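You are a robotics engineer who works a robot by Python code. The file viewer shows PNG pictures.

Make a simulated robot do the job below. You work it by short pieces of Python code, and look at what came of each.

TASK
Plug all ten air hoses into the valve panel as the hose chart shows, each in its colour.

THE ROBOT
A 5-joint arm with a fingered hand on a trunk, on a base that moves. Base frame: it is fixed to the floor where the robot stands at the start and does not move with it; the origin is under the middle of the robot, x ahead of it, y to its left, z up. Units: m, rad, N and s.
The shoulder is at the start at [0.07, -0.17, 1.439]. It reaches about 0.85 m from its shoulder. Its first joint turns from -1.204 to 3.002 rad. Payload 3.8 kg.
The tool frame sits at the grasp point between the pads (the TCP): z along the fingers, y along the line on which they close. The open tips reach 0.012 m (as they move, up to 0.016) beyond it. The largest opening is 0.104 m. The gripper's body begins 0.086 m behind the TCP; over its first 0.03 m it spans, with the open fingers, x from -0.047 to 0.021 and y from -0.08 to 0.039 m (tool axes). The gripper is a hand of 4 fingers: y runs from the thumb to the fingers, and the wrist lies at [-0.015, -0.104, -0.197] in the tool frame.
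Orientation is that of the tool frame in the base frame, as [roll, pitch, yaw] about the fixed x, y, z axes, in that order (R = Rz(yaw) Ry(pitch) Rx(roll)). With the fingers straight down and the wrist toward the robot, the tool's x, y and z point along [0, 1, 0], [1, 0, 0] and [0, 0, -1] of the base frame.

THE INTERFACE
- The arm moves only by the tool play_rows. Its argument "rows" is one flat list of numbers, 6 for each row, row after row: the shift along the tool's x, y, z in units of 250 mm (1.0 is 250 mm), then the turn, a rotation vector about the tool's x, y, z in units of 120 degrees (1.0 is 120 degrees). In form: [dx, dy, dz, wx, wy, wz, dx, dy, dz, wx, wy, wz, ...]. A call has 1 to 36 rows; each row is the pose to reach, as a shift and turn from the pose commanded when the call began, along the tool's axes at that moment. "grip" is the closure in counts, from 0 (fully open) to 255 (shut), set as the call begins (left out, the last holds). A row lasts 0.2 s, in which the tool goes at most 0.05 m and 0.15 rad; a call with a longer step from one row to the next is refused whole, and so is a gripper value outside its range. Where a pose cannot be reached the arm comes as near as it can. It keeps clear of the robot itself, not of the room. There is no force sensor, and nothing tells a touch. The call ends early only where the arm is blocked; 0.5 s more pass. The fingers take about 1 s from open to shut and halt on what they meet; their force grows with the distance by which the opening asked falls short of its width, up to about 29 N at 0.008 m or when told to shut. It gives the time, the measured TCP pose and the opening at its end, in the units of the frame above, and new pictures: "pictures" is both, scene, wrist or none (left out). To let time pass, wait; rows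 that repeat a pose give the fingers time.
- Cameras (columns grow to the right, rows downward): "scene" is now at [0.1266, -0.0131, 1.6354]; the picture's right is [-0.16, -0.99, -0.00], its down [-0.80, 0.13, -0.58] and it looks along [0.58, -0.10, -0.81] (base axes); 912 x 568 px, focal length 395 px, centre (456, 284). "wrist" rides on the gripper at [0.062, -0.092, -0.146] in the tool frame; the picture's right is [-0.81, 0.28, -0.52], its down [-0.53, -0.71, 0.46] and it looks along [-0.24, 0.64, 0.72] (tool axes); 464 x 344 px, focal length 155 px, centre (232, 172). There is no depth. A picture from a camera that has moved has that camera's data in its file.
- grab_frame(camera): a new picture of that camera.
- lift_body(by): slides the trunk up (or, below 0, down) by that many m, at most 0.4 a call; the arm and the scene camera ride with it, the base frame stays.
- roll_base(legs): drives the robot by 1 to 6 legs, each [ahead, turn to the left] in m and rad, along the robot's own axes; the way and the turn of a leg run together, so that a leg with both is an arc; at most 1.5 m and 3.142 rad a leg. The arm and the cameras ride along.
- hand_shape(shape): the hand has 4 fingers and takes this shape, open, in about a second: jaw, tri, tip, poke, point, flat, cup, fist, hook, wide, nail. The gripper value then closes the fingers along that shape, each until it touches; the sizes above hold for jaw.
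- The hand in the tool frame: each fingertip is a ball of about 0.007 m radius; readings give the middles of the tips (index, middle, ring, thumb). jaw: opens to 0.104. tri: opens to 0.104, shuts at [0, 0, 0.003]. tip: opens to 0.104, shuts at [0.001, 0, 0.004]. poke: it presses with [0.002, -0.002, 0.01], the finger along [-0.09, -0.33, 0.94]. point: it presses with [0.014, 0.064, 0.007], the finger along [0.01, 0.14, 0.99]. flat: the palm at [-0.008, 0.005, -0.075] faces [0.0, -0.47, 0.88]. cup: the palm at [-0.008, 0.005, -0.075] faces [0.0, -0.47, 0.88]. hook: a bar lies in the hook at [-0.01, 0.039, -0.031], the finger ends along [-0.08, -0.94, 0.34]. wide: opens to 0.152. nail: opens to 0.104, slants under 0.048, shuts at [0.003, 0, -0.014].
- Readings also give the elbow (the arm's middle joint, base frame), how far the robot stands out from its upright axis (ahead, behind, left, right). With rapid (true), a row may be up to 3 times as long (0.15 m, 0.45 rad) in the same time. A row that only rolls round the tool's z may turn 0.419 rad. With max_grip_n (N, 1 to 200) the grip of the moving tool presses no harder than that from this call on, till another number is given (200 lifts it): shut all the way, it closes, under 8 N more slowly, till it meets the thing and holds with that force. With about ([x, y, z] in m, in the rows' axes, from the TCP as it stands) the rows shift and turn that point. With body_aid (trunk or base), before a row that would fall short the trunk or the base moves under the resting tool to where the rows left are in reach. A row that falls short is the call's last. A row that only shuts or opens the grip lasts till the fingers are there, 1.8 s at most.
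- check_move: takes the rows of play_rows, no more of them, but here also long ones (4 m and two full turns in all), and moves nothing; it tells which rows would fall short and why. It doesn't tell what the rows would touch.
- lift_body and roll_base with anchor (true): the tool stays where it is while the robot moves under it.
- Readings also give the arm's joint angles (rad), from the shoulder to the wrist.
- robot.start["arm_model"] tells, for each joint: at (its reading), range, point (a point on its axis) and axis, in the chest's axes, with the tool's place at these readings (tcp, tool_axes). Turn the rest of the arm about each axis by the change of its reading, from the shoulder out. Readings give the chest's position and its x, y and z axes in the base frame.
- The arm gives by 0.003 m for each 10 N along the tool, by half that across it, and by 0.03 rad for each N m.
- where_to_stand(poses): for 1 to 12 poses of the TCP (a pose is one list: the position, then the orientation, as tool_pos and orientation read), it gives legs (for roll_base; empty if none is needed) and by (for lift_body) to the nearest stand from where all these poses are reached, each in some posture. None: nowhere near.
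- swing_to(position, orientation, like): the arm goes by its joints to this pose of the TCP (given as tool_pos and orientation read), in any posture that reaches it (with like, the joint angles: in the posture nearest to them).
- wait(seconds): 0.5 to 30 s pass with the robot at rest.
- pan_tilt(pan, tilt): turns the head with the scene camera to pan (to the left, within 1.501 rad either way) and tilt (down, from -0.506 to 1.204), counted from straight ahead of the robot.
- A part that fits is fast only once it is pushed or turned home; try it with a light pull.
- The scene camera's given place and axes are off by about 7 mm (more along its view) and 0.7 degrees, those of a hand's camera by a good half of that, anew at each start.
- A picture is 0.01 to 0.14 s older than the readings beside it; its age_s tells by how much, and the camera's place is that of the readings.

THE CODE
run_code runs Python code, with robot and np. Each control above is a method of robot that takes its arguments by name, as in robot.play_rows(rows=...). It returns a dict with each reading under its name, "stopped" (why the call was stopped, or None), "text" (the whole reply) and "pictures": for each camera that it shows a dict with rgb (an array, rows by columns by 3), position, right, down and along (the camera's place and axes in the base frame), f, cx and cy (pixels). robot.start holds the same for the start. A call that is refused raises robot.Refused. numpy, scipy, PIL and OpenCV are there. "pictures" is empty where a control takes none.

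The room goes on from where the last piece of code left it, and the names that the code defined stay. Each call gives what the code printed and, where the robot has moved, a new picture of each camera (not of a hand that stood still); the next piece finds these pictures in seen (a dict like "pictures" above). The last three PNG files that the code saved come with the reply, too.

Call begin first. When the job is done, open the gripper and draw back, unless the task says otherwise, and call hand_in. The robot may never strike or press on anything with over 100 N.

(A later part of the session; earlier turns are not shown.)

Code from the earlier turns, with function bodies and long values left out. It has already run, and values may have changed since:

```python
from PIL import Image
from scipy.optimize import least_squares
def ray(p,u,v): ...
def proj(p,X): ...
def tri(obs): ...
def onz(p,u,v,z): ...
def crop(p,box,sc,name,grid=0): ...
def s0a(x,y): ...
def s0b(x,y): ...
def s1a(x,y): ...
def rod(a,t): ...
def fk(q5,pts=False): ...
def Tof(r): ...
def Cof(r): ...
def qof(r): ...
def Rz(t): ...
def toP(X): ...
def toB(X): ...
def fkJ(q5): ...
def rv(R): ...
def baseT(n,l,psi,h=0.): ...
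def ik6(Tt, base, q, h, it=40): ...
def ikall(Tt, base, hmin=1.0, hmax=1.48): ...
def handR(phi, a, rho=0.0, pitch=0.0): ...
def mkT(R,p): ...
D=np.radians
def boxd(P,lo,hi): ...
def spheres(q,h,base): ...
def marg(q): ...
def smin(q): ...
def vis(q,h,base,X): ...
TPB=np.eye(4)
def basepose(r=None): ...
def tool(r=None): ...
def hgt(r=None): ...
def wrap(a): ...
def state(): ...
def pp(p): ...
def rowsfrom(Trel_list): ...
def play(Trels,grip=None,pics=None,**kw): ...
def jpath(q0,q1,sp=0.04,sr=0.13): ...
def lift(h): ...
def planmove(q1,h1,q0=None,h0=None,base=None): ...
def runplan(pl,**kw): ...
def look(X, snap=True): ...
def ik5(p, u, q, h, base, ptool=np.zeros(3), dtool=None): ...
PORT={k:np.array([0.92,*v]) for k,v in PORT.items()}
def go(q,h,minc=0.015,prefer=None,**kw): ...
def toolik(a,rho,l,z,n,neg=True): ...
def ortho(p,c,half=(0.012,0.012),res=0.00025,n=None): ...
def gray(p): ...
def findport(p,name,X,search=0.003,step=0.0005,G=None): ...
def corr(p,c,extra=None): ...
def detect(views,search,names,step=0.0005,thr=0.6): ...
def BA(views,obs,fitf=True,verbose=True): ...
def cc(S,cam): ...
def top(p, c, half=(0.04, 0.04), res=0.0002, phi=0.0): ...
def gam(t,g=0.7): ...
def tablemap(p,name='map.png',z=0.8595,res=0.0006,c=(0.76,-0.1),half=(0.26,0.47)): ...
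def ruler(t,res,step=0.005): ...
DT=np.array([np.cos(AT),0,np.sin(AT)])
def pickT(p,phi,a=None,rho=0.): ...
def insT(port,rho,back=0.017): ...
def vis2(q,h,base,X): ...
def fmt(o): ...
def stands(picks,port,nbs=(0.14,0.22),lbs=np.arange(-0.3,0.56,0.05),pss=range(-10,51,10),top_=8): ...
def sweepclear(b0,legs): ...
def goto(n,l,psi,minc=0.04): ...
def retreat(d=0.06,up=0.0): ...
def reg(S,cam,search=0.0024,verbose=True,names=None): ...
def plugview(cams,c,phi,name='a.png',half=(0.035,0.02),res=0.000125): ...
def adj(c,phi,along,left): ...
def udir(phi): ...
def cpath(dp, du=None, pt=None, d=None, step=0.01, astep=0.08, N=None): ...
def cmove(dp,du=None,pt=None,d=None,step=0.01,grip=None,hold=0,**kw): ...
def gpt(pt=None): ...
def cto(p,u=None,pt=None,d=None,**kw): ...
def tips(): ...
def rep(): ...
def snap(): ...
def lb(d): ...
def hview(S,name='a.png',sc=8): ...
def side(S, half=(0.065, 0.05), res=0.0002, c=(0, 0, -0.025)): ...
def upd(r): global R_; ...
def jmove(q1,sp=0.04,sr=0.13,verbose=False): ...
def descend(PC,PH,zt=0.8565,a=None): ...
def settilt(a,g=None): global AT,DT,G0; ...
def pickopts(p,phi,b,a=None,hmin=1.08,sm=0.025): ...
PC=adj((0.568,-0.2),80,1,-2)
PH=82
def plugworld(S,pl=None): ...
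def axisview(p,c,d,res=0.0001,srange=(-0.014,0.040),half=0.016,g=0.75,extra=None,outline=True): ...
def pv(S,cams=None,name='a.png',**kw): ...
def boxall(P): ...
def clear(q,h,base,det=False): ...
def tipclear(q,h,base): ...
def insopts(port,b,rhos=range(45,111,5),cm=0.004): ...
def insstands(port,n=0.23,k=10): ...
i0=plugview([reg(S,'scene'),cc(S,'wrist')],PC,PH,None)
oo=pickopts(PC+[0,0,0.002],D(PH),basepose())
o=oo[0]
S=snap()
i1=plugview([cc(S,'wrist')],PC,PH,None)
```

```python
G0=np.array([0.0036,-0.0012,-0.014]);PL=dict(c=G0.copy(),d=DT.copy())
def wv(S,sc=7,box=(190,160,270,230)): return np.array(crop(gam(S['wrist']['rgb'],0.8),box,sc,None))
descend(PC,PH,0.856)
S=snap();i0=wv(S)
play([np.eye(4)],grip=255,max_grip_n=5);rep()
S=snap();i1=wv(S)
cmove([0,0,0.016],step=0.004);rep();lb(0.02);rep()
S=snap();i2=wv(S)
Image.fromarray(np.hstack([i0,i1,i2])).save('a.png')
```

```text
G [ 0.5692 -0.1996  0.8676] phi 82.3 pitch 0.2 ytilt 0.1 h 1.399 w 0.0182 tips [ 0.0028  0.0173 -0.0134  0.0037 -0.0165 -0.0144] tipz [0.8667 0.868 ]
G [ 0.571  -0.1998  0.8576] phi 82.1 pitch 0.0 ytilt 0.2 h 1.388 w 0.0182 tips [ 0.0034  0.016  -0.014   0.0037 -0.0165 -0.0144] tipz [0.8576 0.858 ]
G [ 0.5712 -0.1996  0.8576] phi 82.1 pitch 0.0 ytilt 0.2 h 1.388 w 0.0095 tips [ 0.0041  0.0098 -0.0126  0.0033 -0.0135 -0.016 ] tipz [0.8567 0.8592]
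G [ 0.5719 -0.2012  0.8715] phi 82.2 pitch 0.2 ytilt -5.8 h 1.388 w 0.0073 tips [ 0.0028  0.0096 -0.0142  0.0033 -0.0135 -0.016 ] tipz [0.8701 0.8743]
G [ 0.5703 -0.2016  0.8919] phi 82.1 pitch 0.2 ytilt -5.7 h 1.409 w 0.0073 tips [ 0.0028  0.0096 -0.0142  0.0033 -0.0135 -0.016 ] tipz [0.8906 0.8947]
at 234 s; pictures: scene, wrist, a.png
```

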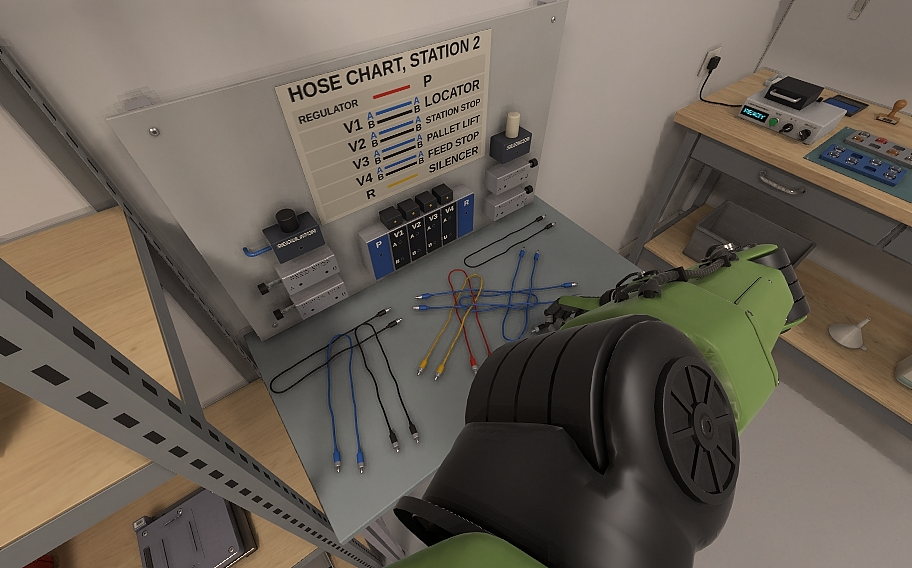

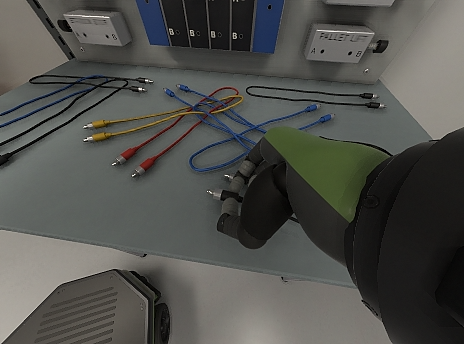

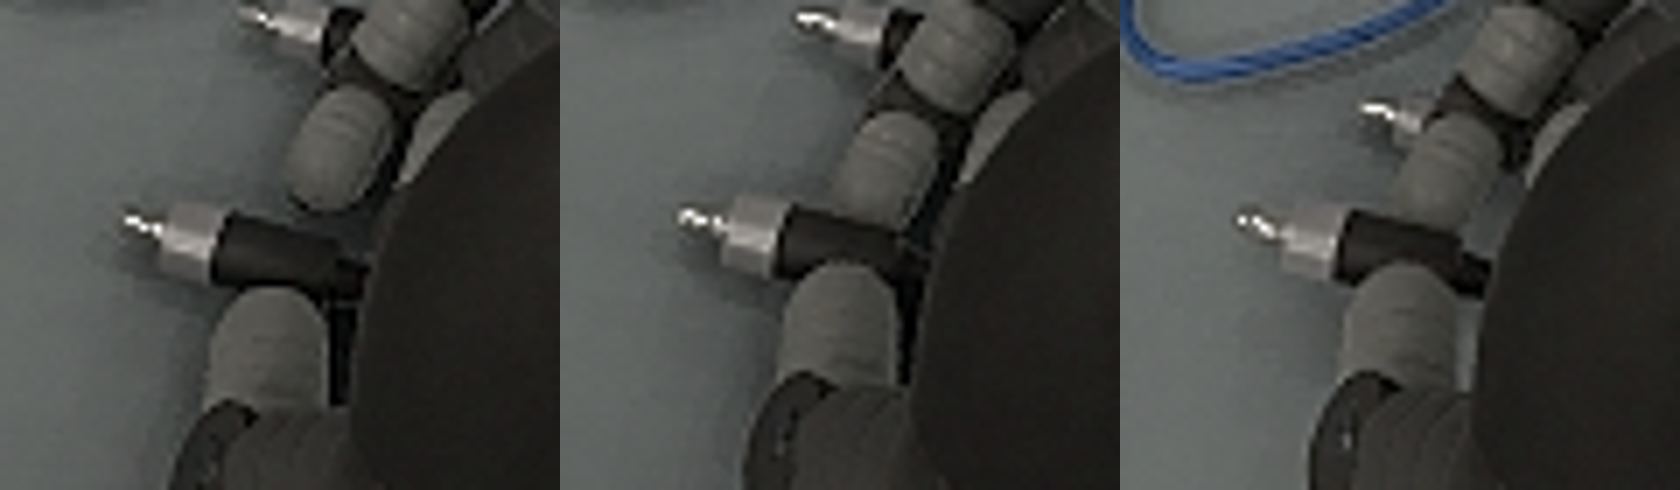

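```python
def carry(q1,h1,zlo=0.95,zhi=1.09,dry=False,minc=0.012,**kw):
    q0=qof(R_);h=hgt();b=basepose();q1=np.array(q1);assert marg(q1)>0.03
    ts=np.linspace(0,1,41);Q=[q0+(q1-q0)*t for t in ts];z=np.array([(lambda T:(T[:3,:3]@G0+T[:3,3])[2])(fk(q)) for q in Q])
    def ok(i,hh): return min(clear(Q[i],hh,b),tipclear(Q[i],hh,b))>minc
    steps=[];i=0
    while i<40:
        best=None
        for hh in np.r_[h,h1,np.arange(1.04,1.481,0.01)]:
            if not all(ok(i,x) for x in np.linspace(h,hh,4)[1:]): continue
            j=i
            while j<40 and zlo<=z[j+1]+hh<=zhi and ok(j+1,hh): j+=1
            sc=j-0.5*abs(hh-h)-0.5*abs(hh-h1)
            if j>i and (best is None or sc>best[0]): best=(sc,j,hh)
        if best is None: print('carry: no path at',i,z[i]+h,clear(Q[min(i+1,40)],h,b,True));return False
        _,i,h=best;steps.append((Q[i],h))
    steps.append((q1,h1))
    if dry: print([(np.round(q,2),round(h,3)) for q,h in steps]);return True
    for q,h in steps:
        if abs(h-hgt())>0.005: lift(h)
        if np.abs(q-qof(R_)).max()>0.02 and not jmove(q,**kw): return False
    return True
play([np.eye(4)]*3,grip=255,max_grip_n=10);rep()
b=basepose();I=insopts('V1B',b)
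for x in I: print(fmt(x))
io=[x for x in I if x['rho']==85][0]
qs,e=ik5(PORT['V1B']+[-0.13,0,0.03],np.array([1.,0,0]),io['q'],io['h'],b,G0,DT);print(qs,e)
print(carry(qs,io['h'],dry=True))
print(carry(qs,io['h'],sp=0.03,sr=0.11));rep();look(PORT['V1B'])
S=snap();pv(S)
u,v=proj(cc(S,'scene'),gpt());crop(gam(S['scene']['rgb'],.8),(u-110,v-80,u+130,v+100),5,'b.png')
```

```text
G [ 0.5701 -0.2017  0.8922] phi 82.1 pitch 0.0 ytilt -5.7 h 1.409 w 0.0062 tips [ 0.0035  0.0095 -0.0128  0.0033 -0.0135 -0.016 ] tipz [0.89  0.895]
rho=55 q=[-1.08  2.03  1.27  0.35 -1.88] h=1.276 c=0.028 vis=-6.552 m=0.075 s=0.094
rho=60 q=[-1.01  1.98  1.25  0.44 -1.88] h=1.256 c=0.028 vis=-4.74 m=0.141 s=0.092
rho=65 q=[-0.95  1.94  1.23  0.54 -1.88] h=1.236 c=0.026 vis=-1.516 m=0.203 s=0.089
rho=70 q=[-0.89  1.9   1.2   0.63 -1.87] h=1.216 c=0.021 vis=2.211 m=0.264 s=0.086
rho=75 q=[-0.83  1.87  1.18  0.73 -1.85] h=1.194 c=0.016 vis=6.2 m=0.325 s=0.083
rho=80 q=[-0.77  1.84  1.15  0.82 -1.82] h=1.17 c=0.014 vis=10.171 m=0.387 s=0.08
rho=85 q=[-0.7   1.81  1.12  0.9  -1.79] h=1.146 c=0.014 vis=10.705 m=0.451 s=0.076
rho=90 q=[-0.63  1.79  1.09  0.98 -1.74] h=1.119 c=0.011 vis=11.211 m=0.518 s=0.07
rho=95 q=[-0.56  1.77  1.07  1.06 -1.69] h=1.091 c=0.01 vis=11.763 m=0.59 s=0.064
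[-0.2572  1.185   1.1761  1.4484 -1.6948] 0.10826248378189054
[(array([-0.52,  1.12,  1.07,  1.14, -0.21]), np.float64(1.47)), (array([-0.34,  1.17,  1.14,  1.36, -1.26]), np.float64(1.33)), (array([-0.26,  1.18,  1.18,  1.45, -1.69]), np.float64(1.23)), (array([-0.26,  1.18,  1.18,  1.45, -1.69]), np.float64(1.146))]
True
True
G [0.7891 0.0293 0.9618] phi 11.6 pitch 6.3 ytilt -39.7 h 1.143 w 0.0059 tips [ 0.0039  0.0084 -0.0132  0.003  -0.0131 -0.0144] tipz [0.9562 0.9693]
at 253 s; pictures: scene, wrist, a.png, b.png
```

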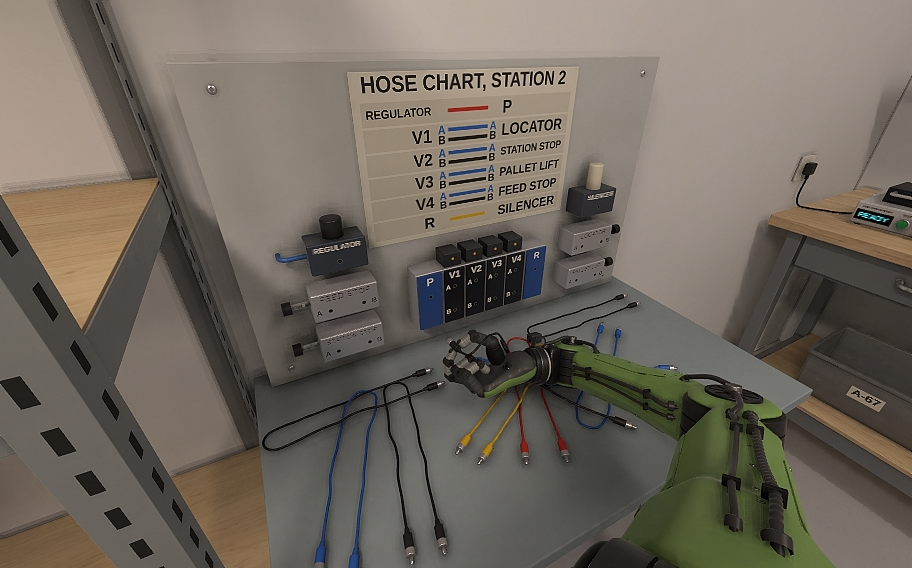

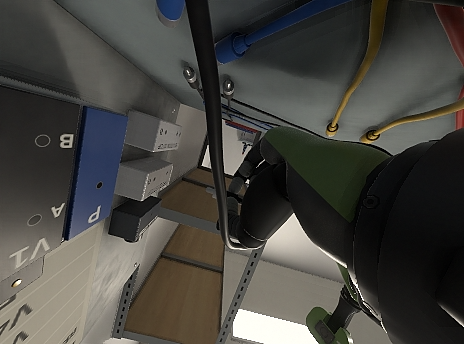

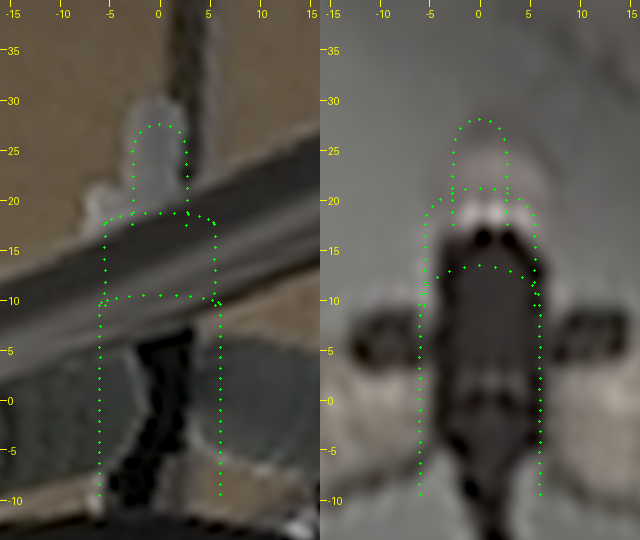

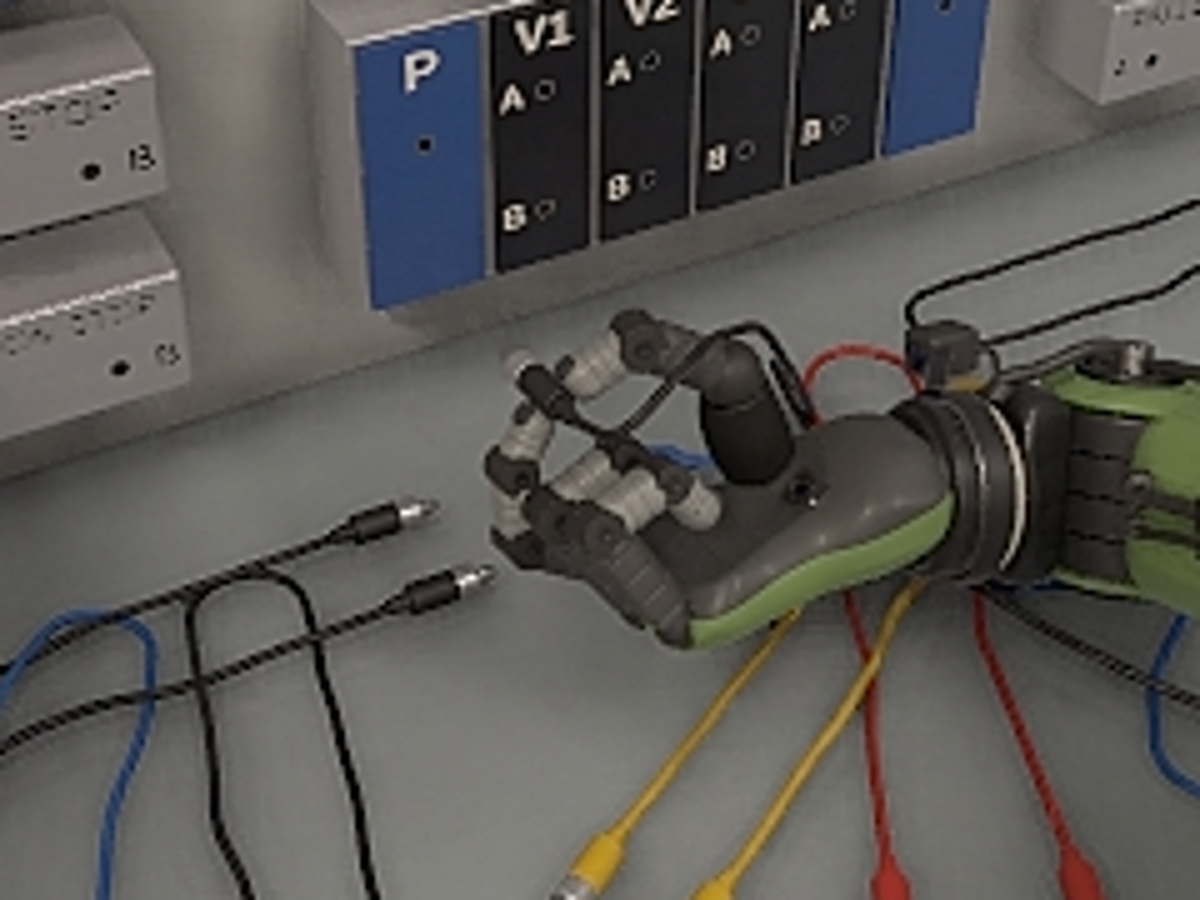

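```python
def a7tilt(q): return np.degrees(np.arccos(-(fk(q)[:3,:3]@np.array([0,0.6018,0.7986]))[2]))
qb=np.array([-0.8,1.1,1.3,0.45,1.7]);print((baseT(*basepose(),1.42)@fk(qb))[:3,3],a7tilt(qb))
print(carry(qb,1.44,zlo=0.95,zhi=1.12,sp=0.03,sr=0.11));rep()
S=snap();pv(S)
u,v=proj(cc(S,'scene'),gpt());crop(gam(S['scene']['rgb'],.8),(u-110,v-80,u+130,v+100),4,'b.png')
b=basepose()
for q2 in(1.4,1.7,2.0,2.3):
  for q4 in(1.4,1.8,2.2):
    best=min((a7tilt(np.array([-1.08,q2,q4,q6,0])),q6) for q6 in np.arange(-1.9,1,0.05));q=np.array([-1.08,q2,q4,best[1],0])
    W=(baseT(*b,0)@fk(q));print(q2,q4,np.round(best,2),W[:3,3])
```

```text
[ 0.6629 -0.0668  0.9133] 49.48989509700538
True
G [ 0.6602 -0.0713  0.9464] phi 93.1 pitch 1.2 ytilt 3.1 h 1.439 w 0.0059 tips [ 0.0039  0.0084 -0.0132  0.003  -0.0131 -0.0144] tipz [0.9463 0.9457]
1.4 1.4 [27.7  0.1] [ 0.6752 -0.2028 -0.5039]
1.4 1.8 [27.7 -0.3] [ 0.6499 -0.0924 -0.5024]
1.4 2.2 [27.7 -0.7] [ 0.6068  0.0042 -0.462 ]
1.7 1.4 [27.87  0.25] [ 0.7768 -0.1308 -0.4447]
1.7 1.8 [27.87 -0.15] [ 0.7239 -0.0317 -0.4591]
1.7 2.2 [27.87 -0.55] [ 0.6546  0.0543 -0.4337]
2.0 1.4 [25.38  0.4 ] [ 0.8428 -0.0345 -0.3919]
2.0 1.8 [25.38  0.  ] [ 0.7674  0.0447 -0.4216]
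2.0 2.2 [25.38 -0.4 ] [ 0.6767  0.1117 -0.4108]
2.3 1.4 [20.59  0.5 ] [ 0.8815  0.068  -0.3481]
2.3 1.8 [20.59  0.1 ] [ 0.7907  0.1203 -0.3911]
2.3 2.2 [20.59 -0.3 ] [ 0.6853  0.1616 -0.3929]
at 271 s; pictures: scene, wrist, a.png, b.png
```

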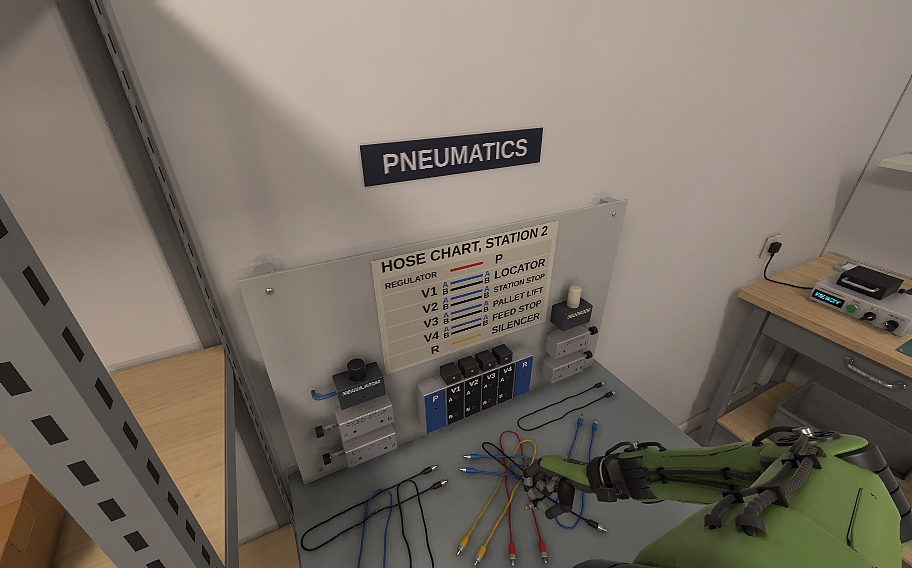

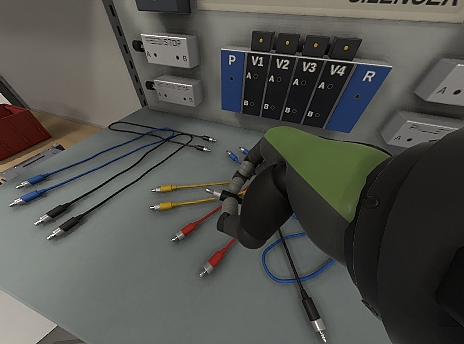

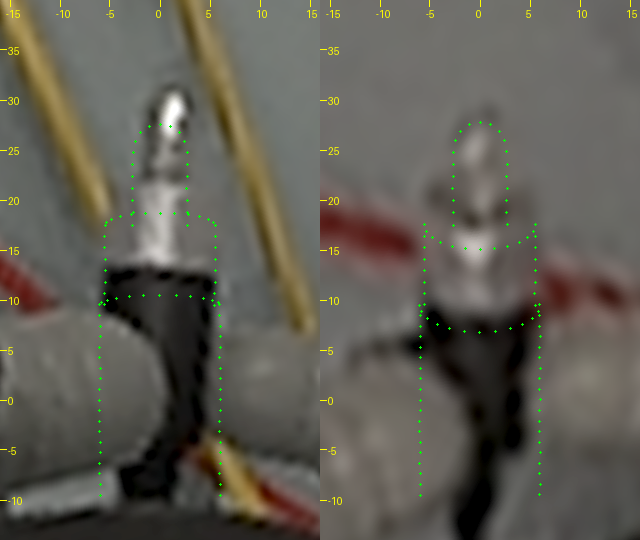

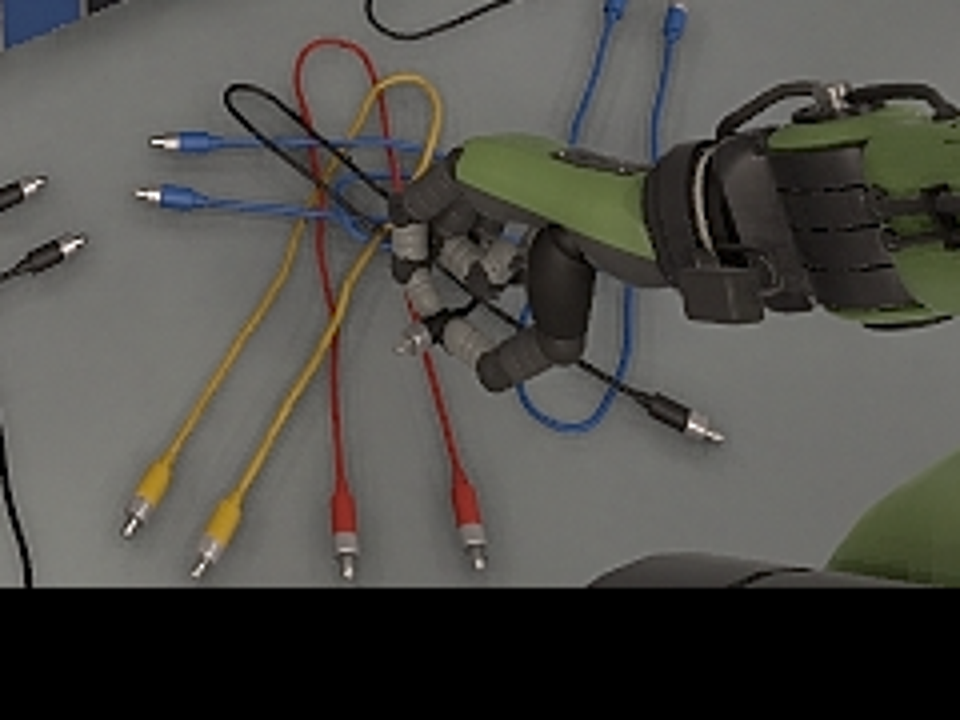

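```python
def rho_of(q,b):
    R=(baseT(*b,0)@fk(q))[:3,:3];return np.degrees(np.arctan2(-R[2,1],-R[1,1]))
for x in I[3:7]:
    q=x['q'];out=[]
    for back in(0.017,0.03,0.045,0.06,0.08,0.1):
        q,e=ik5(PORT['V1B']+[-back,0,0],np.array([1.,0,0]),q,x['h'],b,G0,DT);out.append((round(rho_of(q,b)),round(e,4),round(marg(q),2)))
    print(x['rho'],out)
QV=np.array([-1.05,1.85,1.85,-0.1,1.7])
print(carry(QV,1.46,zlo=0.94,zhi=1.1,sp=0.03,sr=0.11));rep()
look([0.75,-0.05,0.95]);ims=[]
for q7 in(0.5,-0.7,-1.85):
    q=QV.copy();q[4]=q7;print(clear(q,hgt(),b,True));jmove(q,sp=0.03,sr=0.11);S=snap()
    u,v=proj(cc(S,'scene'),gpt());ims.append(np.array(crop(gam(S['scene']['rgb'],.8),(u-70,v-70,u+80,v+80),4,None)))
Image.fromarray(np.hstack(ims)).save('a.png');rep()
```

```text
70 [(71, np.float64(0.0), 0.27), (75, np.float64(0.0), 0.31), (81, np.float64(0.0), 0.36), (87, np.float64(0.0), 0.41), (96, np.float64(0.0), 0.47), (106, np.float64(0.0), 0.54)]
75 [(76, np.float64(0.0), 0.33), (81, np.float64(0.0), 0.37), (87, np.float64(0.0), 0.43), (93, np.float64(0.0), 0.48), (103, np.float64(0.0), 0.55), (115, np.float64(0.0), 0.64)]
80 [(81, np.float64(0.0), 0.39), (86, np.float64(0.0), 0.44), (93, np.float64(0.0), 0.49), (100, np.float64(0.0), 0.55), (112, np.float64(0.0), 0.64), (129, np.float64(0.0), 0.68)]
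85 [(86, np.float64(0.0), 0.46), (92, np.float64(0.0), 0.51), (99, np.float64(0.0), 0.57), (108, np.float64(0.0), 0.64), (124, np.float64(0.0), 0.74), (116, np.float64(0.0216), 0.66)]
True
G [0.6969 0.0575 1.0338] phi 130.5 pitch -25.0 ytilt -9.1 h 1.461 w 0.0053 tips [ 0.0039  0.0084 -0.0132  0.003  -0.0131 -0.0144] tipz [1.0315 1.036 ]
(0.1916, 'reg', 5)
(0.1819, 'sol', 6)
(0.1837, 'sol', 6)
G [0.7579 0.0673 1.0642] phi -6.2 pitch -6.3 ytilt -64.3 h 1.462 w 0.0057 tips [ 0.0039  0.0084 -0.0132  0.0035 -0.0134 -0.0149] tipz [1.0552 1.0755]
at 284 s; pictures: scene, wrist, a.png
```

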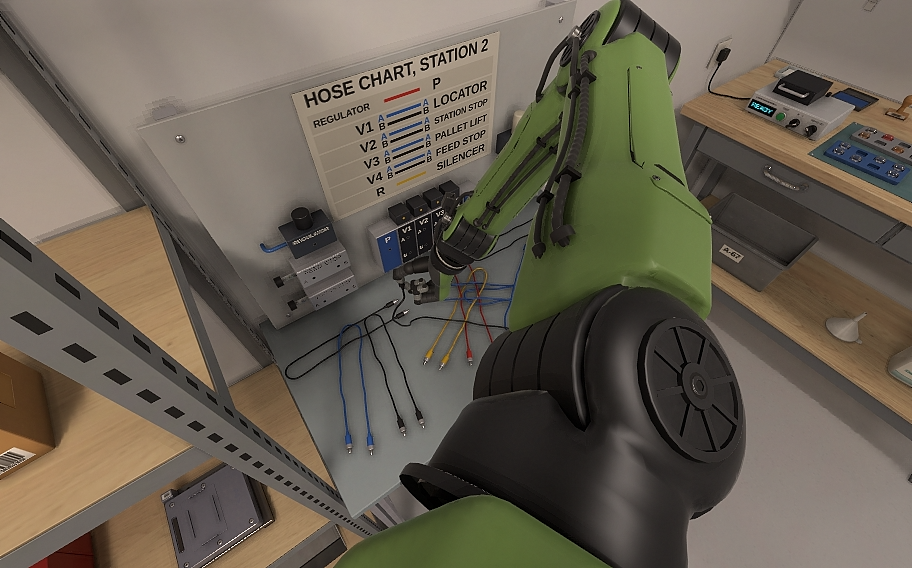

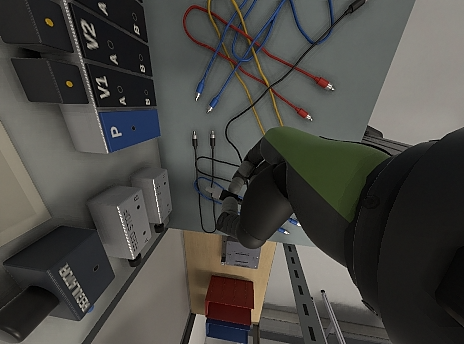

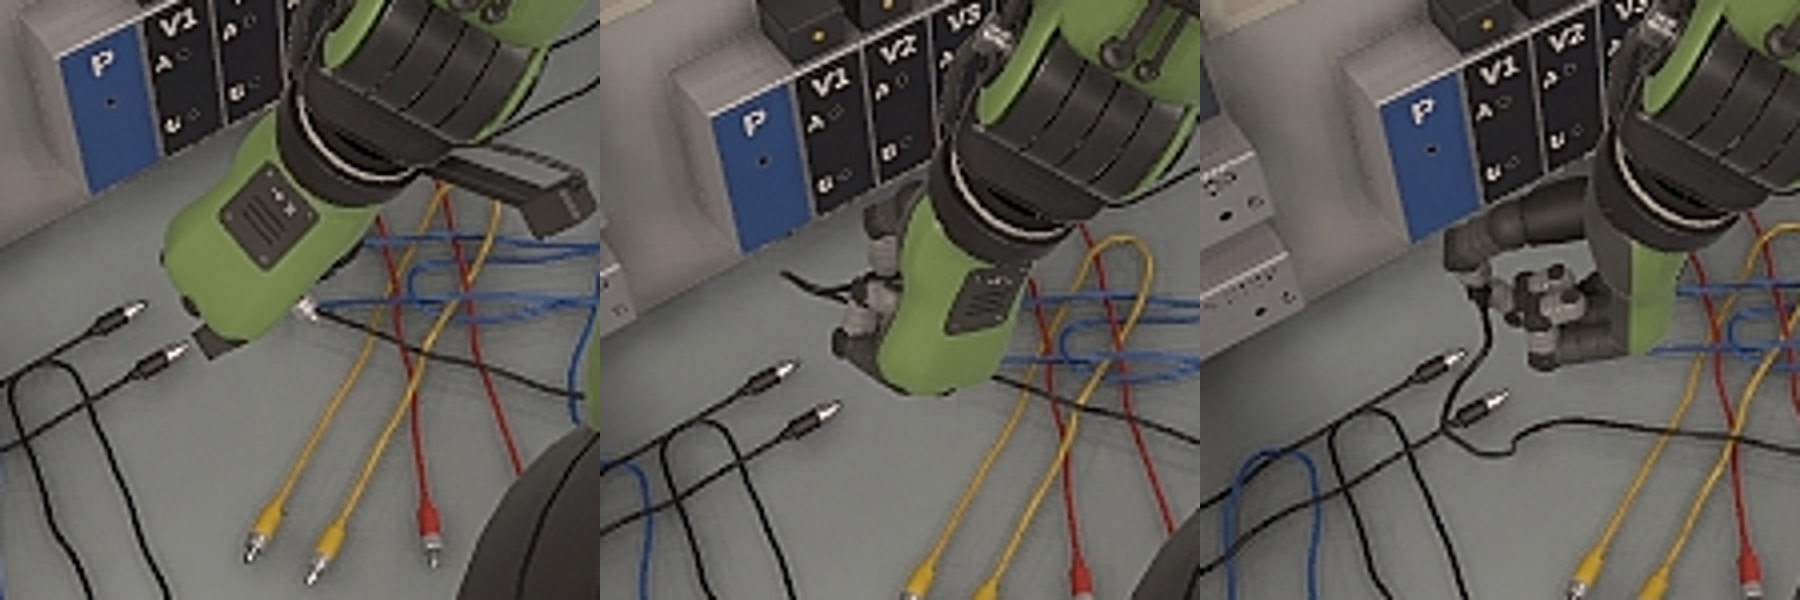

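```python
X1=np.array([1.,0,0])
def standq(port,io,back,dz=0.):
    q=io['q'];b=basepose()
    for t in np.linspace(0,1,5):
        q,e=ik5(PORT[port]+[-(0.017+(back-0.017)*t),0,dz*t],X1,q,io['h'],b,PL['c'],PL['d'])
    assert e<1e-4 and marg(q)>0.04,('standoff ik',e,q)
    return q
PL['c']=G0+0.0028*DT
io=[x for x in I if x['rho']==70][0];qs=standq('V1B',io,0.08)
print(carry(qs,io['h'],zlo=0.93,zhi=1.12,sp=0.03,sr=0.11));rep();look(PORT['V1B'])
S=snap();ps=reg(S,'scene');pw=reg(S,'wrist');pv(S,[cc(S,'wrist'),ps],res=0.00007)
u,v=proj(cc(S,'scene'),gpt());crop(gam(S['scene']['rgb'],.8),(u-50,v-50,u+70,v+50),8,'b.png')
```

```text
True
G [ 0.8299 -0.0317  0.9443] phi -0.0 pitch -0.0 ytilt -82.9 h 1.218 w 0.0047 tips [ 0.0041  0.0091 -0.0138  0.0019 -0.0127 -0.0145] tipz [0.934  0.9557]
scene ['REG', 'P', 'R', 'FA', 'FB', 'SA', 'SB', 'LA', 'LB', 'V1A', 'V1B', 'V2A', 'V2B', 'V3A', 'V4A', 'V4B'] raw off mm [0.3  0.32] pose [ 0.2  0.2 -0.2  0.1  0.2 -0.1] rms 0.07
wrist ['V1A', 'V1B', 'V2A', 'V2B', 'V3B'] raw off mm [-1.03 -0.44] pose [ 0.8  0.7 -0.9 -1.   0.1 -0.7] rms 0.07
at 291 s; pictures: scene, wrist, a.png, b.png
```

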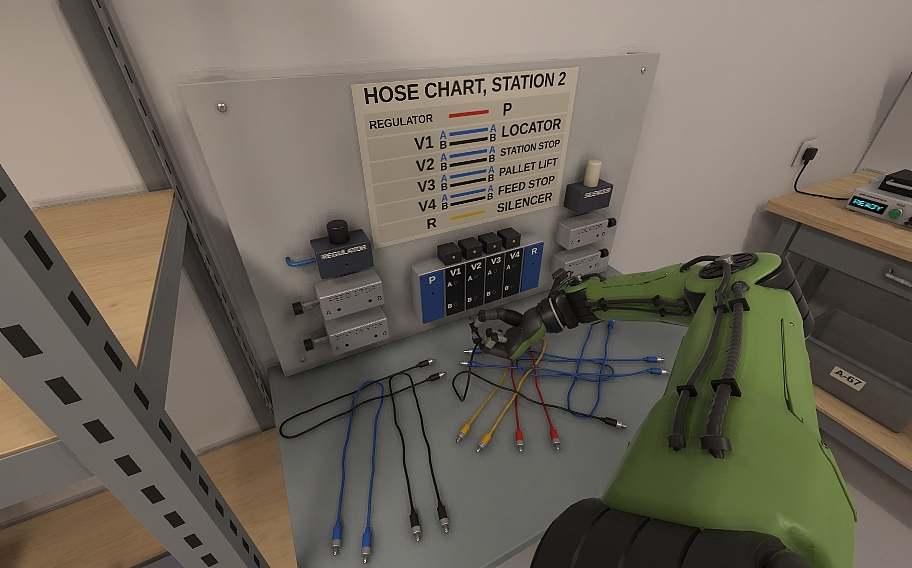

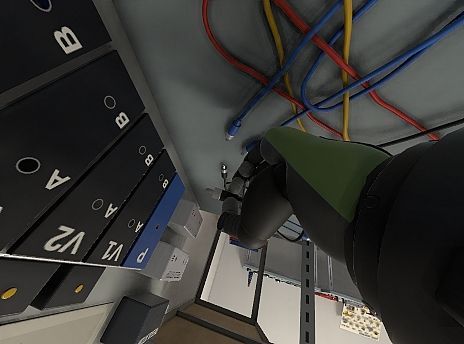

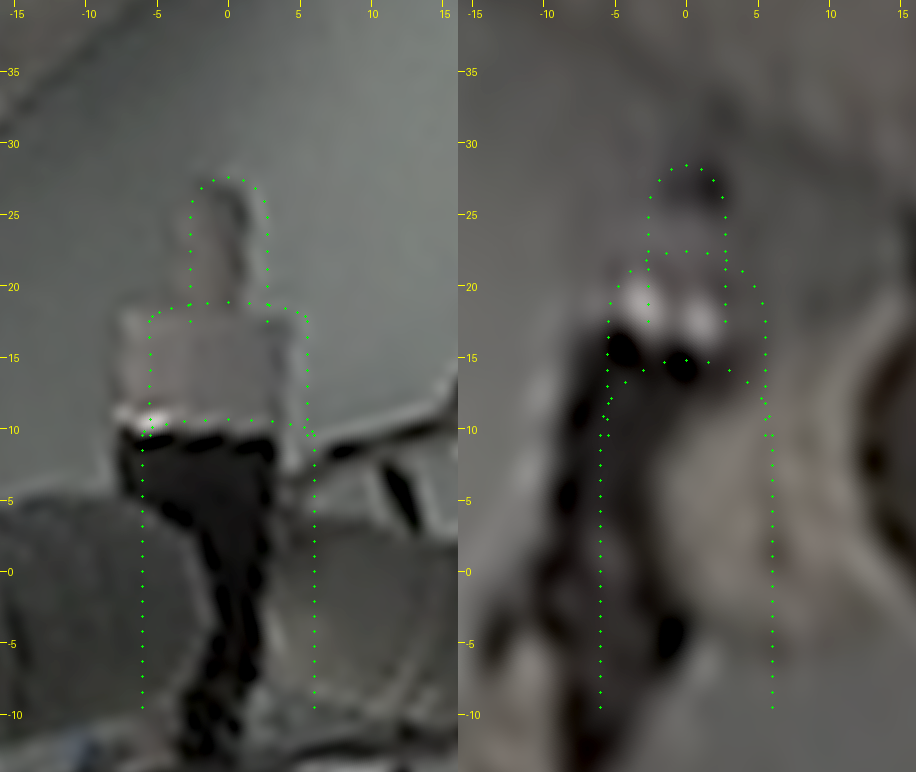

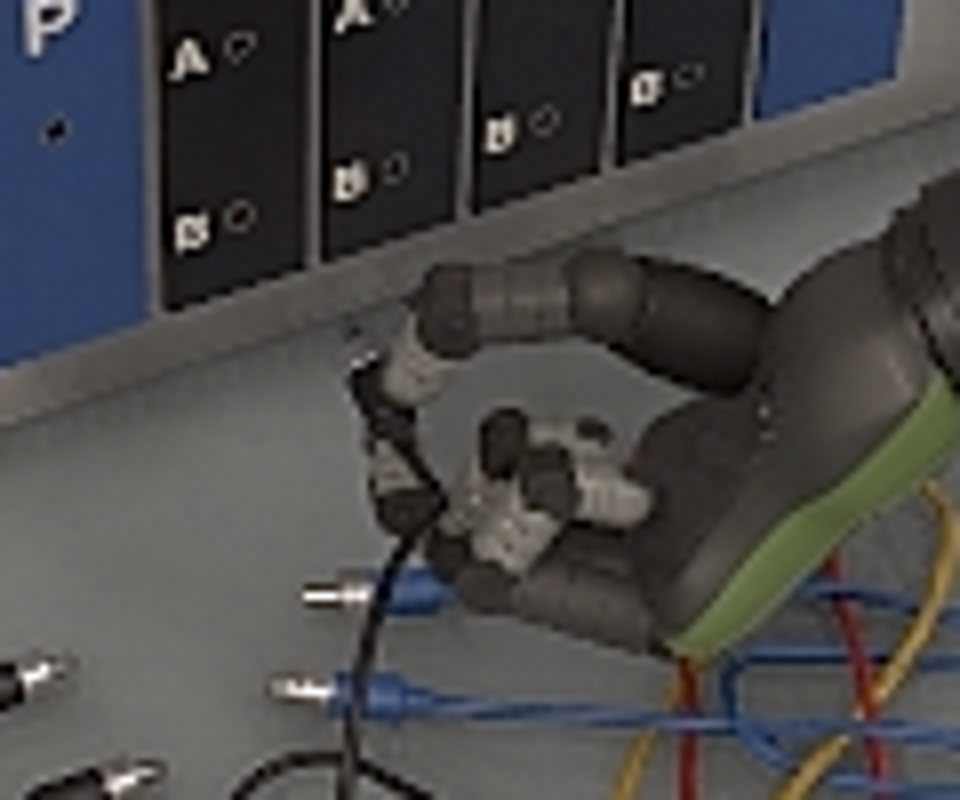

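```python
def lookat(X,u,v,move=True):
    C=TPB@Cof(R_);x=C[:3,:3].T@(np.array(X)-C[:3,3])
    def f(a):
        p,t=a;al=np.array([np.cos(t)*np.cos(p),np.cos(t)*np.sin(p),-np.sin(t)]);r=np.array([np.sin(p),-np.cos(p),0]);dn=np.cross(al,r)
        o=np.array([0.05,0,0.2])+0.08*np.array([np.cos(p),np.sin(p),0]);d=x-o
        return [456+394.6*(d@r)/(d@al)-u,284+394.6*(d@dn)/(d@al)-v]
    p0=np.arctan2(x[1],x[0]);s=least_squares(f,[p0+np.arctan((u-456)/395)*0.9,0.6],bounds=([-1.5,-0.5],[1.5,1.2]))
    return upd(robot.pan_tilt(pan=float(s.x[0]),tilt=float(s.x[1])))
def multi(X,n=4,u=835,v=300,names=None,verbose=False):
    out=[]
    for du,dv in[(0,0),(7.3,-11.4),(-5.6,9.7),(12.5,16.2),(-11.2,-7.5),(3.4,23.3)][:n]:
        r=lookat(X,u+du,v+dv);S=dict(scene=pp(r['pictures']['scene']));out.append(reg(S,'scene',verbose=verbose,names=names,search=0.0016))
    return out
def avgview(cams,c,d,g=0.6,**kw):
    ims=[axisview(p,c,d,g=1.0,outline=False,**{k:v for k,v in kw.items() if k!='extra'})[0].astype(float) for p in cams]
    m=np.mean(ims,0);lo,hi=np.percentile(m,1),np.percentile(m,99.5);m=np.clip((m-lo)/(hi-lo),0,1)**g*255
    z=dict(cams[0]);z['rgb']=np.zeros_like(z['rgb']);ov,e=axisview(z,c,d,**kw);k=ov.sum(-1)>0;m[k]=ov[k]
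    return m.astype(np.uint8),e
def toolfromcam(S,pw):
    # tool pose implied by a registered wrist camera
    p0=cc(S,'wrist');A=mkT(np.c_[p0['right'],p0['down'],p0['along']],p0['position']);B=mkT(np.c_[pw['right'],pw['down'],pw['along']],pw['position'])
    return B@np.linalg.inv(A)@S['T']
def ring(port,r=0.0032): t=np.linspace(0,2*np.pi,24);return PORT[port]+r*np.c_[0*t,np.cos(t),np.sin(t)]
ey=np.array([0,1.,0])
PL=dict(c=np.array([0.0045,-0.002,-0.0115]),d=np.array([np.cos(D(24)),0,np.sin(D(24))]))
cto(PORT['V1B']+[-0.042,0,0],X1,PL['c'],PL['d']);rep();print(clear(qof(R_),hgt(),basepose(),True))
S=snap();pw=reg(S,'wrist');cams=multi(PORT['V1B'],verbose=True)
c,d=plugworld(S);print(c-PORT['V1B'],d)
a1,e1=axisview(cc(S,'wrist'),c,d,res=0.00007,srange=(-0.012,0.05),extra=ring('V1B'));a2,e2=avgview(cams,c,d,res=0.00007,srange=(-0.012,0.05),extra=ring('V1B'));print(e1,e2)
Image.fromarray(np.hstack([a1,a2])).save('a.png')
```

```text
G [ 0.8722 -0.0312  0.9416] phi 5.8 pitch -1.6 ytilt -75.0 h 1.214 w 0.0048 tips [ 0.0027  0.0089 -0.0135  0.0019 -0.0127 -0.0145] tipz [0.9317 0.9527]
(0.0256, 'sol', 0)
wrist ['V2A', 'V2B', 'V3A', 'V3B'] raw off mm [-0.49  0.67] pose [ 0.5  0.3 -0.3 -0.4 -0.8 -0.1] rms 0.07
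scene ['REG', 'P', 'FA', 'FB', 'SA', 'SB', 'V1A', 'V1B'] raw off mm [-0.14  0.23] pose [-0.3 -0.2  0.  -0.4  0.   0.1] rms 0.04
scene ['REG', 'P', 'FA', 'FB', 'SA', 'SB', 'V1A', 'V1B'] raw off mm [-0.17  0.29] pose [-0.5  0.   0.1 -0.4  0.3 -0.2] rms 0.05
scene ['REG', 'P', 'FA', 'FB', 'SA', 'SB', 'V1A', 'V1B', 'V2A'] raw off mm [-0.14  0.36] pose [-0.3 -0.1  0.2 -0.3  0.1  0.2] rms 0.04
scene ['P', 'FA', 'FB', 'SA', 'SB', 'V1A', 'V1B'] raw off mm [-0.22  0.25] pose [-0.3  0.   0.  -0.2 -0.1 -0.1] rms 0.03
[-0.0411  0.0028 -0.0017] [ 1.      0.0006 -0.0005]
[ 0.0001 -0.7247 -0.6891] [ 0.0008 -0.7954  0.6061]
at 297 s; pictures: scene, wrist, a.png
```

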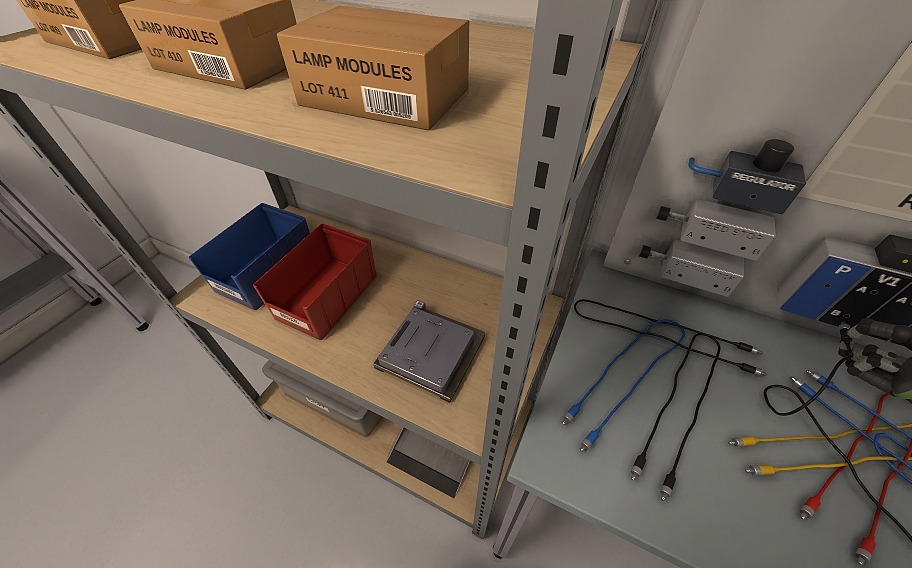

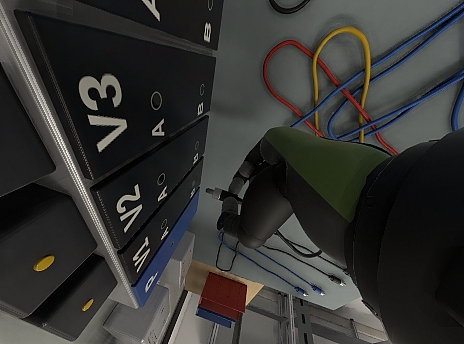

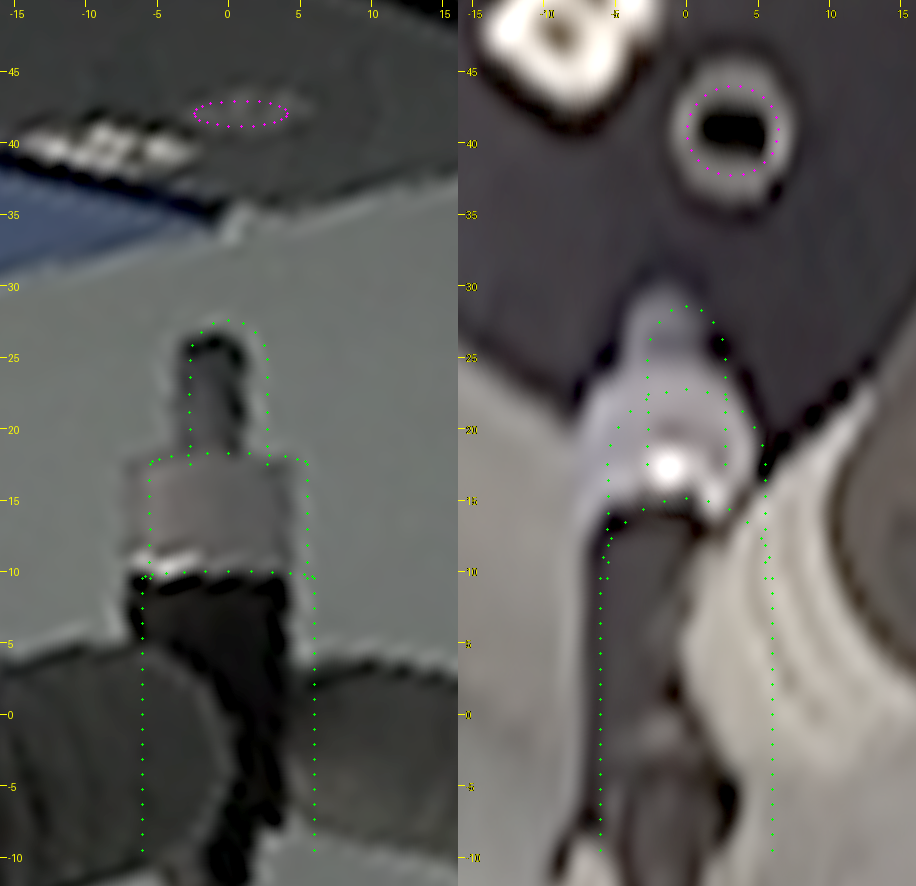

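```python
E={}
def measure(port,n=4,name='a.png',res=0.00008,top_=None):
    S=snap();pw=reg(S,'wrist',verbose=False);cams=multi(PORT[port],n)
    Tw=toolfromcam(S,pw);c=Tw[:3,:3]@PL['c']+Tw[:3,3];d=Tw[:3,:3]@PL['d']
    gap=PORT[port][0]-c[0];sr=(-0.010,top_ or max(0.034,gap+0.008))
    a1,e1=axisview(pw,c,d,res=res,srange=sr,half=0.013,extra=ring(port),g=0.65);a2,e2=avgview(cams,c,d,res=res,srange=sr,half=0.013,extra=ring(port))
    off=PORT[port]-c-gap/d[0]*d
    E.update(e1=e1,e2=e2,T=Tw,c=c,d=d,port=port,S=S,pw=pw,cams=cams)
    print('tip gap %.1f mm; port at x1 %.1f x2 %.1f; dir'%((gap-0.0275)*1e3,off@e1*1e3,off@e2*1e3),d,'e',e1[1:],e2[1:],'reg shift',np.round((Tw[:3,3]-S['T'][:3,3])*1e3,1),'w',R_['width'])
    im=np.hstack([a1,a2])
    if name: Image.fromarray(im).save(name)
    return im
def lat(x1,x2):
    A=np.array([E['e1'],E['e2'],E['d']]);return np.linalg.solve(A,np.array([x1,x2,0])*1e-3)
def setplug(t1,t2,b1,b2,ds=0.):
    # seen offsets (mm) of the tip (s=25) and of the body (s=5) in the two views; ds along the axis
    tp=E['c']+(0.025+ds*1e-3)*E['d']+lat(t1,t2);bd=E['c']+(0.005+ds*1e-3)*E['d']+lat(b1,b2)
    d=(tp-bd)/np.linalg.norm(tp-bd);c=tp-0.025*d;Ti=np.linalg.inv(E['T'])
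    PL['c']=Ti[:3,:3]@c+Ti[:3,3];PL['d']=Ti[:3,:3]@d;E['c']=c;E['d']=d
    print('plug in hand',PL['c'],'a %.1f b %.1f'%(np.degrees(np.arctan2(PL['d'][2],PL['d'][0])),np.degrees(np.arcsin(PL['d'][1]))))
def align(gap,turn=True,extra=(0,0)):
    tip=E['c']+0.025*E['d'];dp=PORT[E['port']]-[gap+0.0025,0,0]-tip+lat(*extra)
    print('move',np.round(dp*1e3,1));cmove(dp,(X1-E['d']) if turn else None,PL['c']+0.025*PL['d'],PL['d'],step=0.005)
E.update(e1=e1,e2=e2,T=S['T'],c=c,d=d,port='V1B')
setplug(-1.1,-1.5,-1.4,-1.3,-0.3)
align(0.004,extra=(0.8,0))
measure('V1B');
```

```text
plug in hand [ 0.0036 -0.0027 -0.0101] a 24.2 b 1.1
move [ 9.9 -5.   1.3]
tip gap 5.2 mm; port at x1 -0.9 x2 -2.3; dir [ 1.     -0.0027  0.0021] e [-0.7603 -0.6496] [-0.7937  0.6083] reg shift [ 0.  -0.5  0.2] w 0.0049
at 303 s; pictures: scene, wrist, a.png
```

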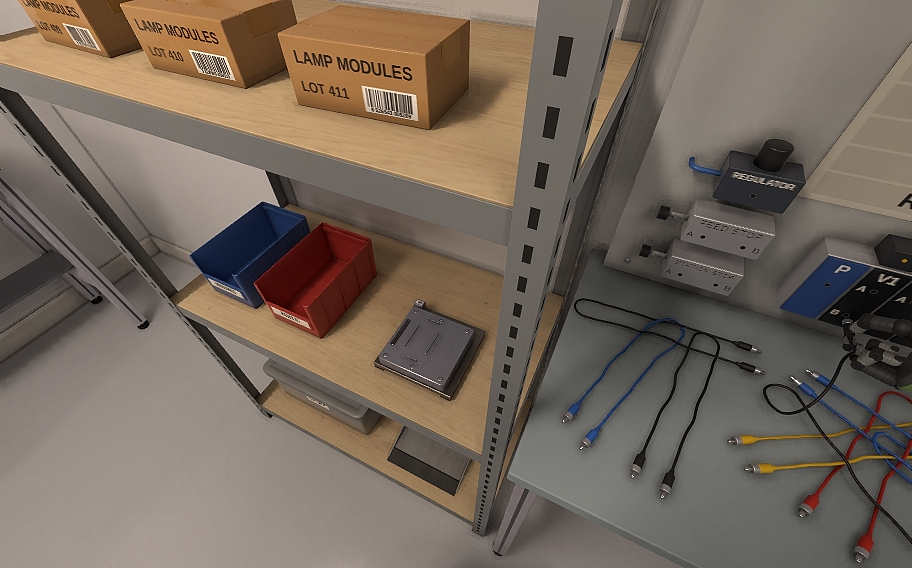

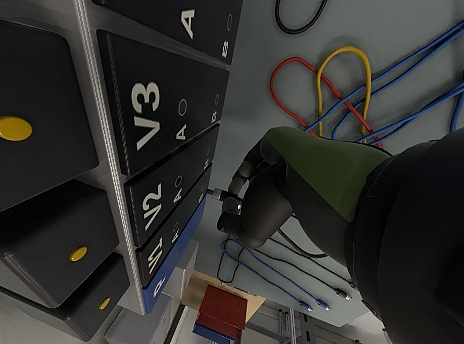

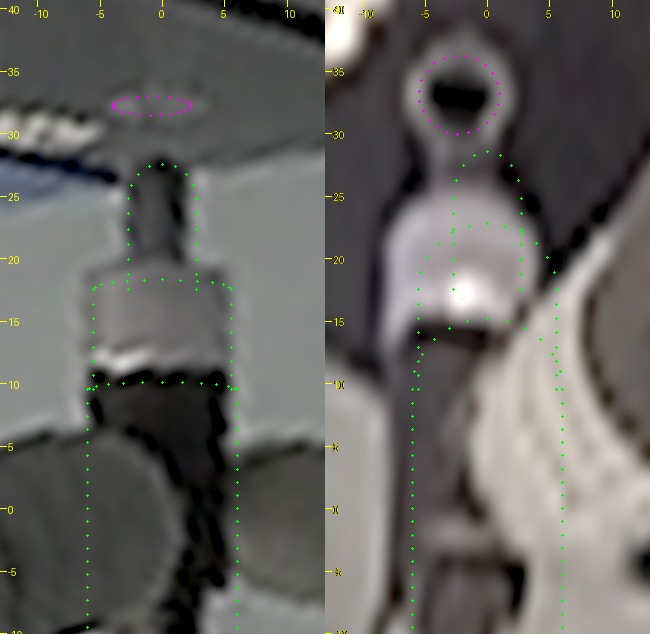

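```python
def wview(S=None,res=0.0001,port=None,g=0.65):
    S=S or snap();c,d=plugworld(S)
    return axisview(cc(S,'wrist'),c,d,res=res,srange=(-0.012,0.036),half=0.013,extra=ring(port or E['port']),g=g)[0]
def push(dn,l=(0,0),step=0.002,hold=1):
    tp=PL['c']+0.025*PL['d'];cmove(X1*dn+lat(*l),None,tp,PL['d'],step=step,hold=hold)
    x=gpt(tp+0.0025*PL['d'])-PORT[E['port']];print('tip by reading',np.round(x*1e3,1),'w',R_['width'],'tips',np.array(R_['fingertips'])[[0,3]].ravel())
ims=[]
push(0.004,(-0.5,-0.5));ims.append(wview())
for dn in(0.004,0.004,0.003):
    push(dn);ims.append(wview())
Image.fromarray(np.hstack(ims)).save('a.png')
```

```text
tip by reading [ 0.  -1.6  0.8] w 0.0049 tips [ 0.0043  0.0093 -0.0127  0.0019 -0.0127 -0.0145]
tip by reading [ 3.8 -0.7  0.8] w 0.0051 tips [ 0.0039  0.0086 -0.0135  0.002  -0.0124 -0.015 ]
tip by reading [ 6.  -2.7  0.2] w 0.005 tips [ 0.0047  0.0089 -0.0131  0.0036 -0.0129 -0.0149]
tip by reading [10.  -2.2 -0.9] w 0.0049 tips [ 0.0047  0.0089 -0.0131  0.0036 -0.0129 -0.0149]
at 307 s; pictures: scene, wrist, a.png
```

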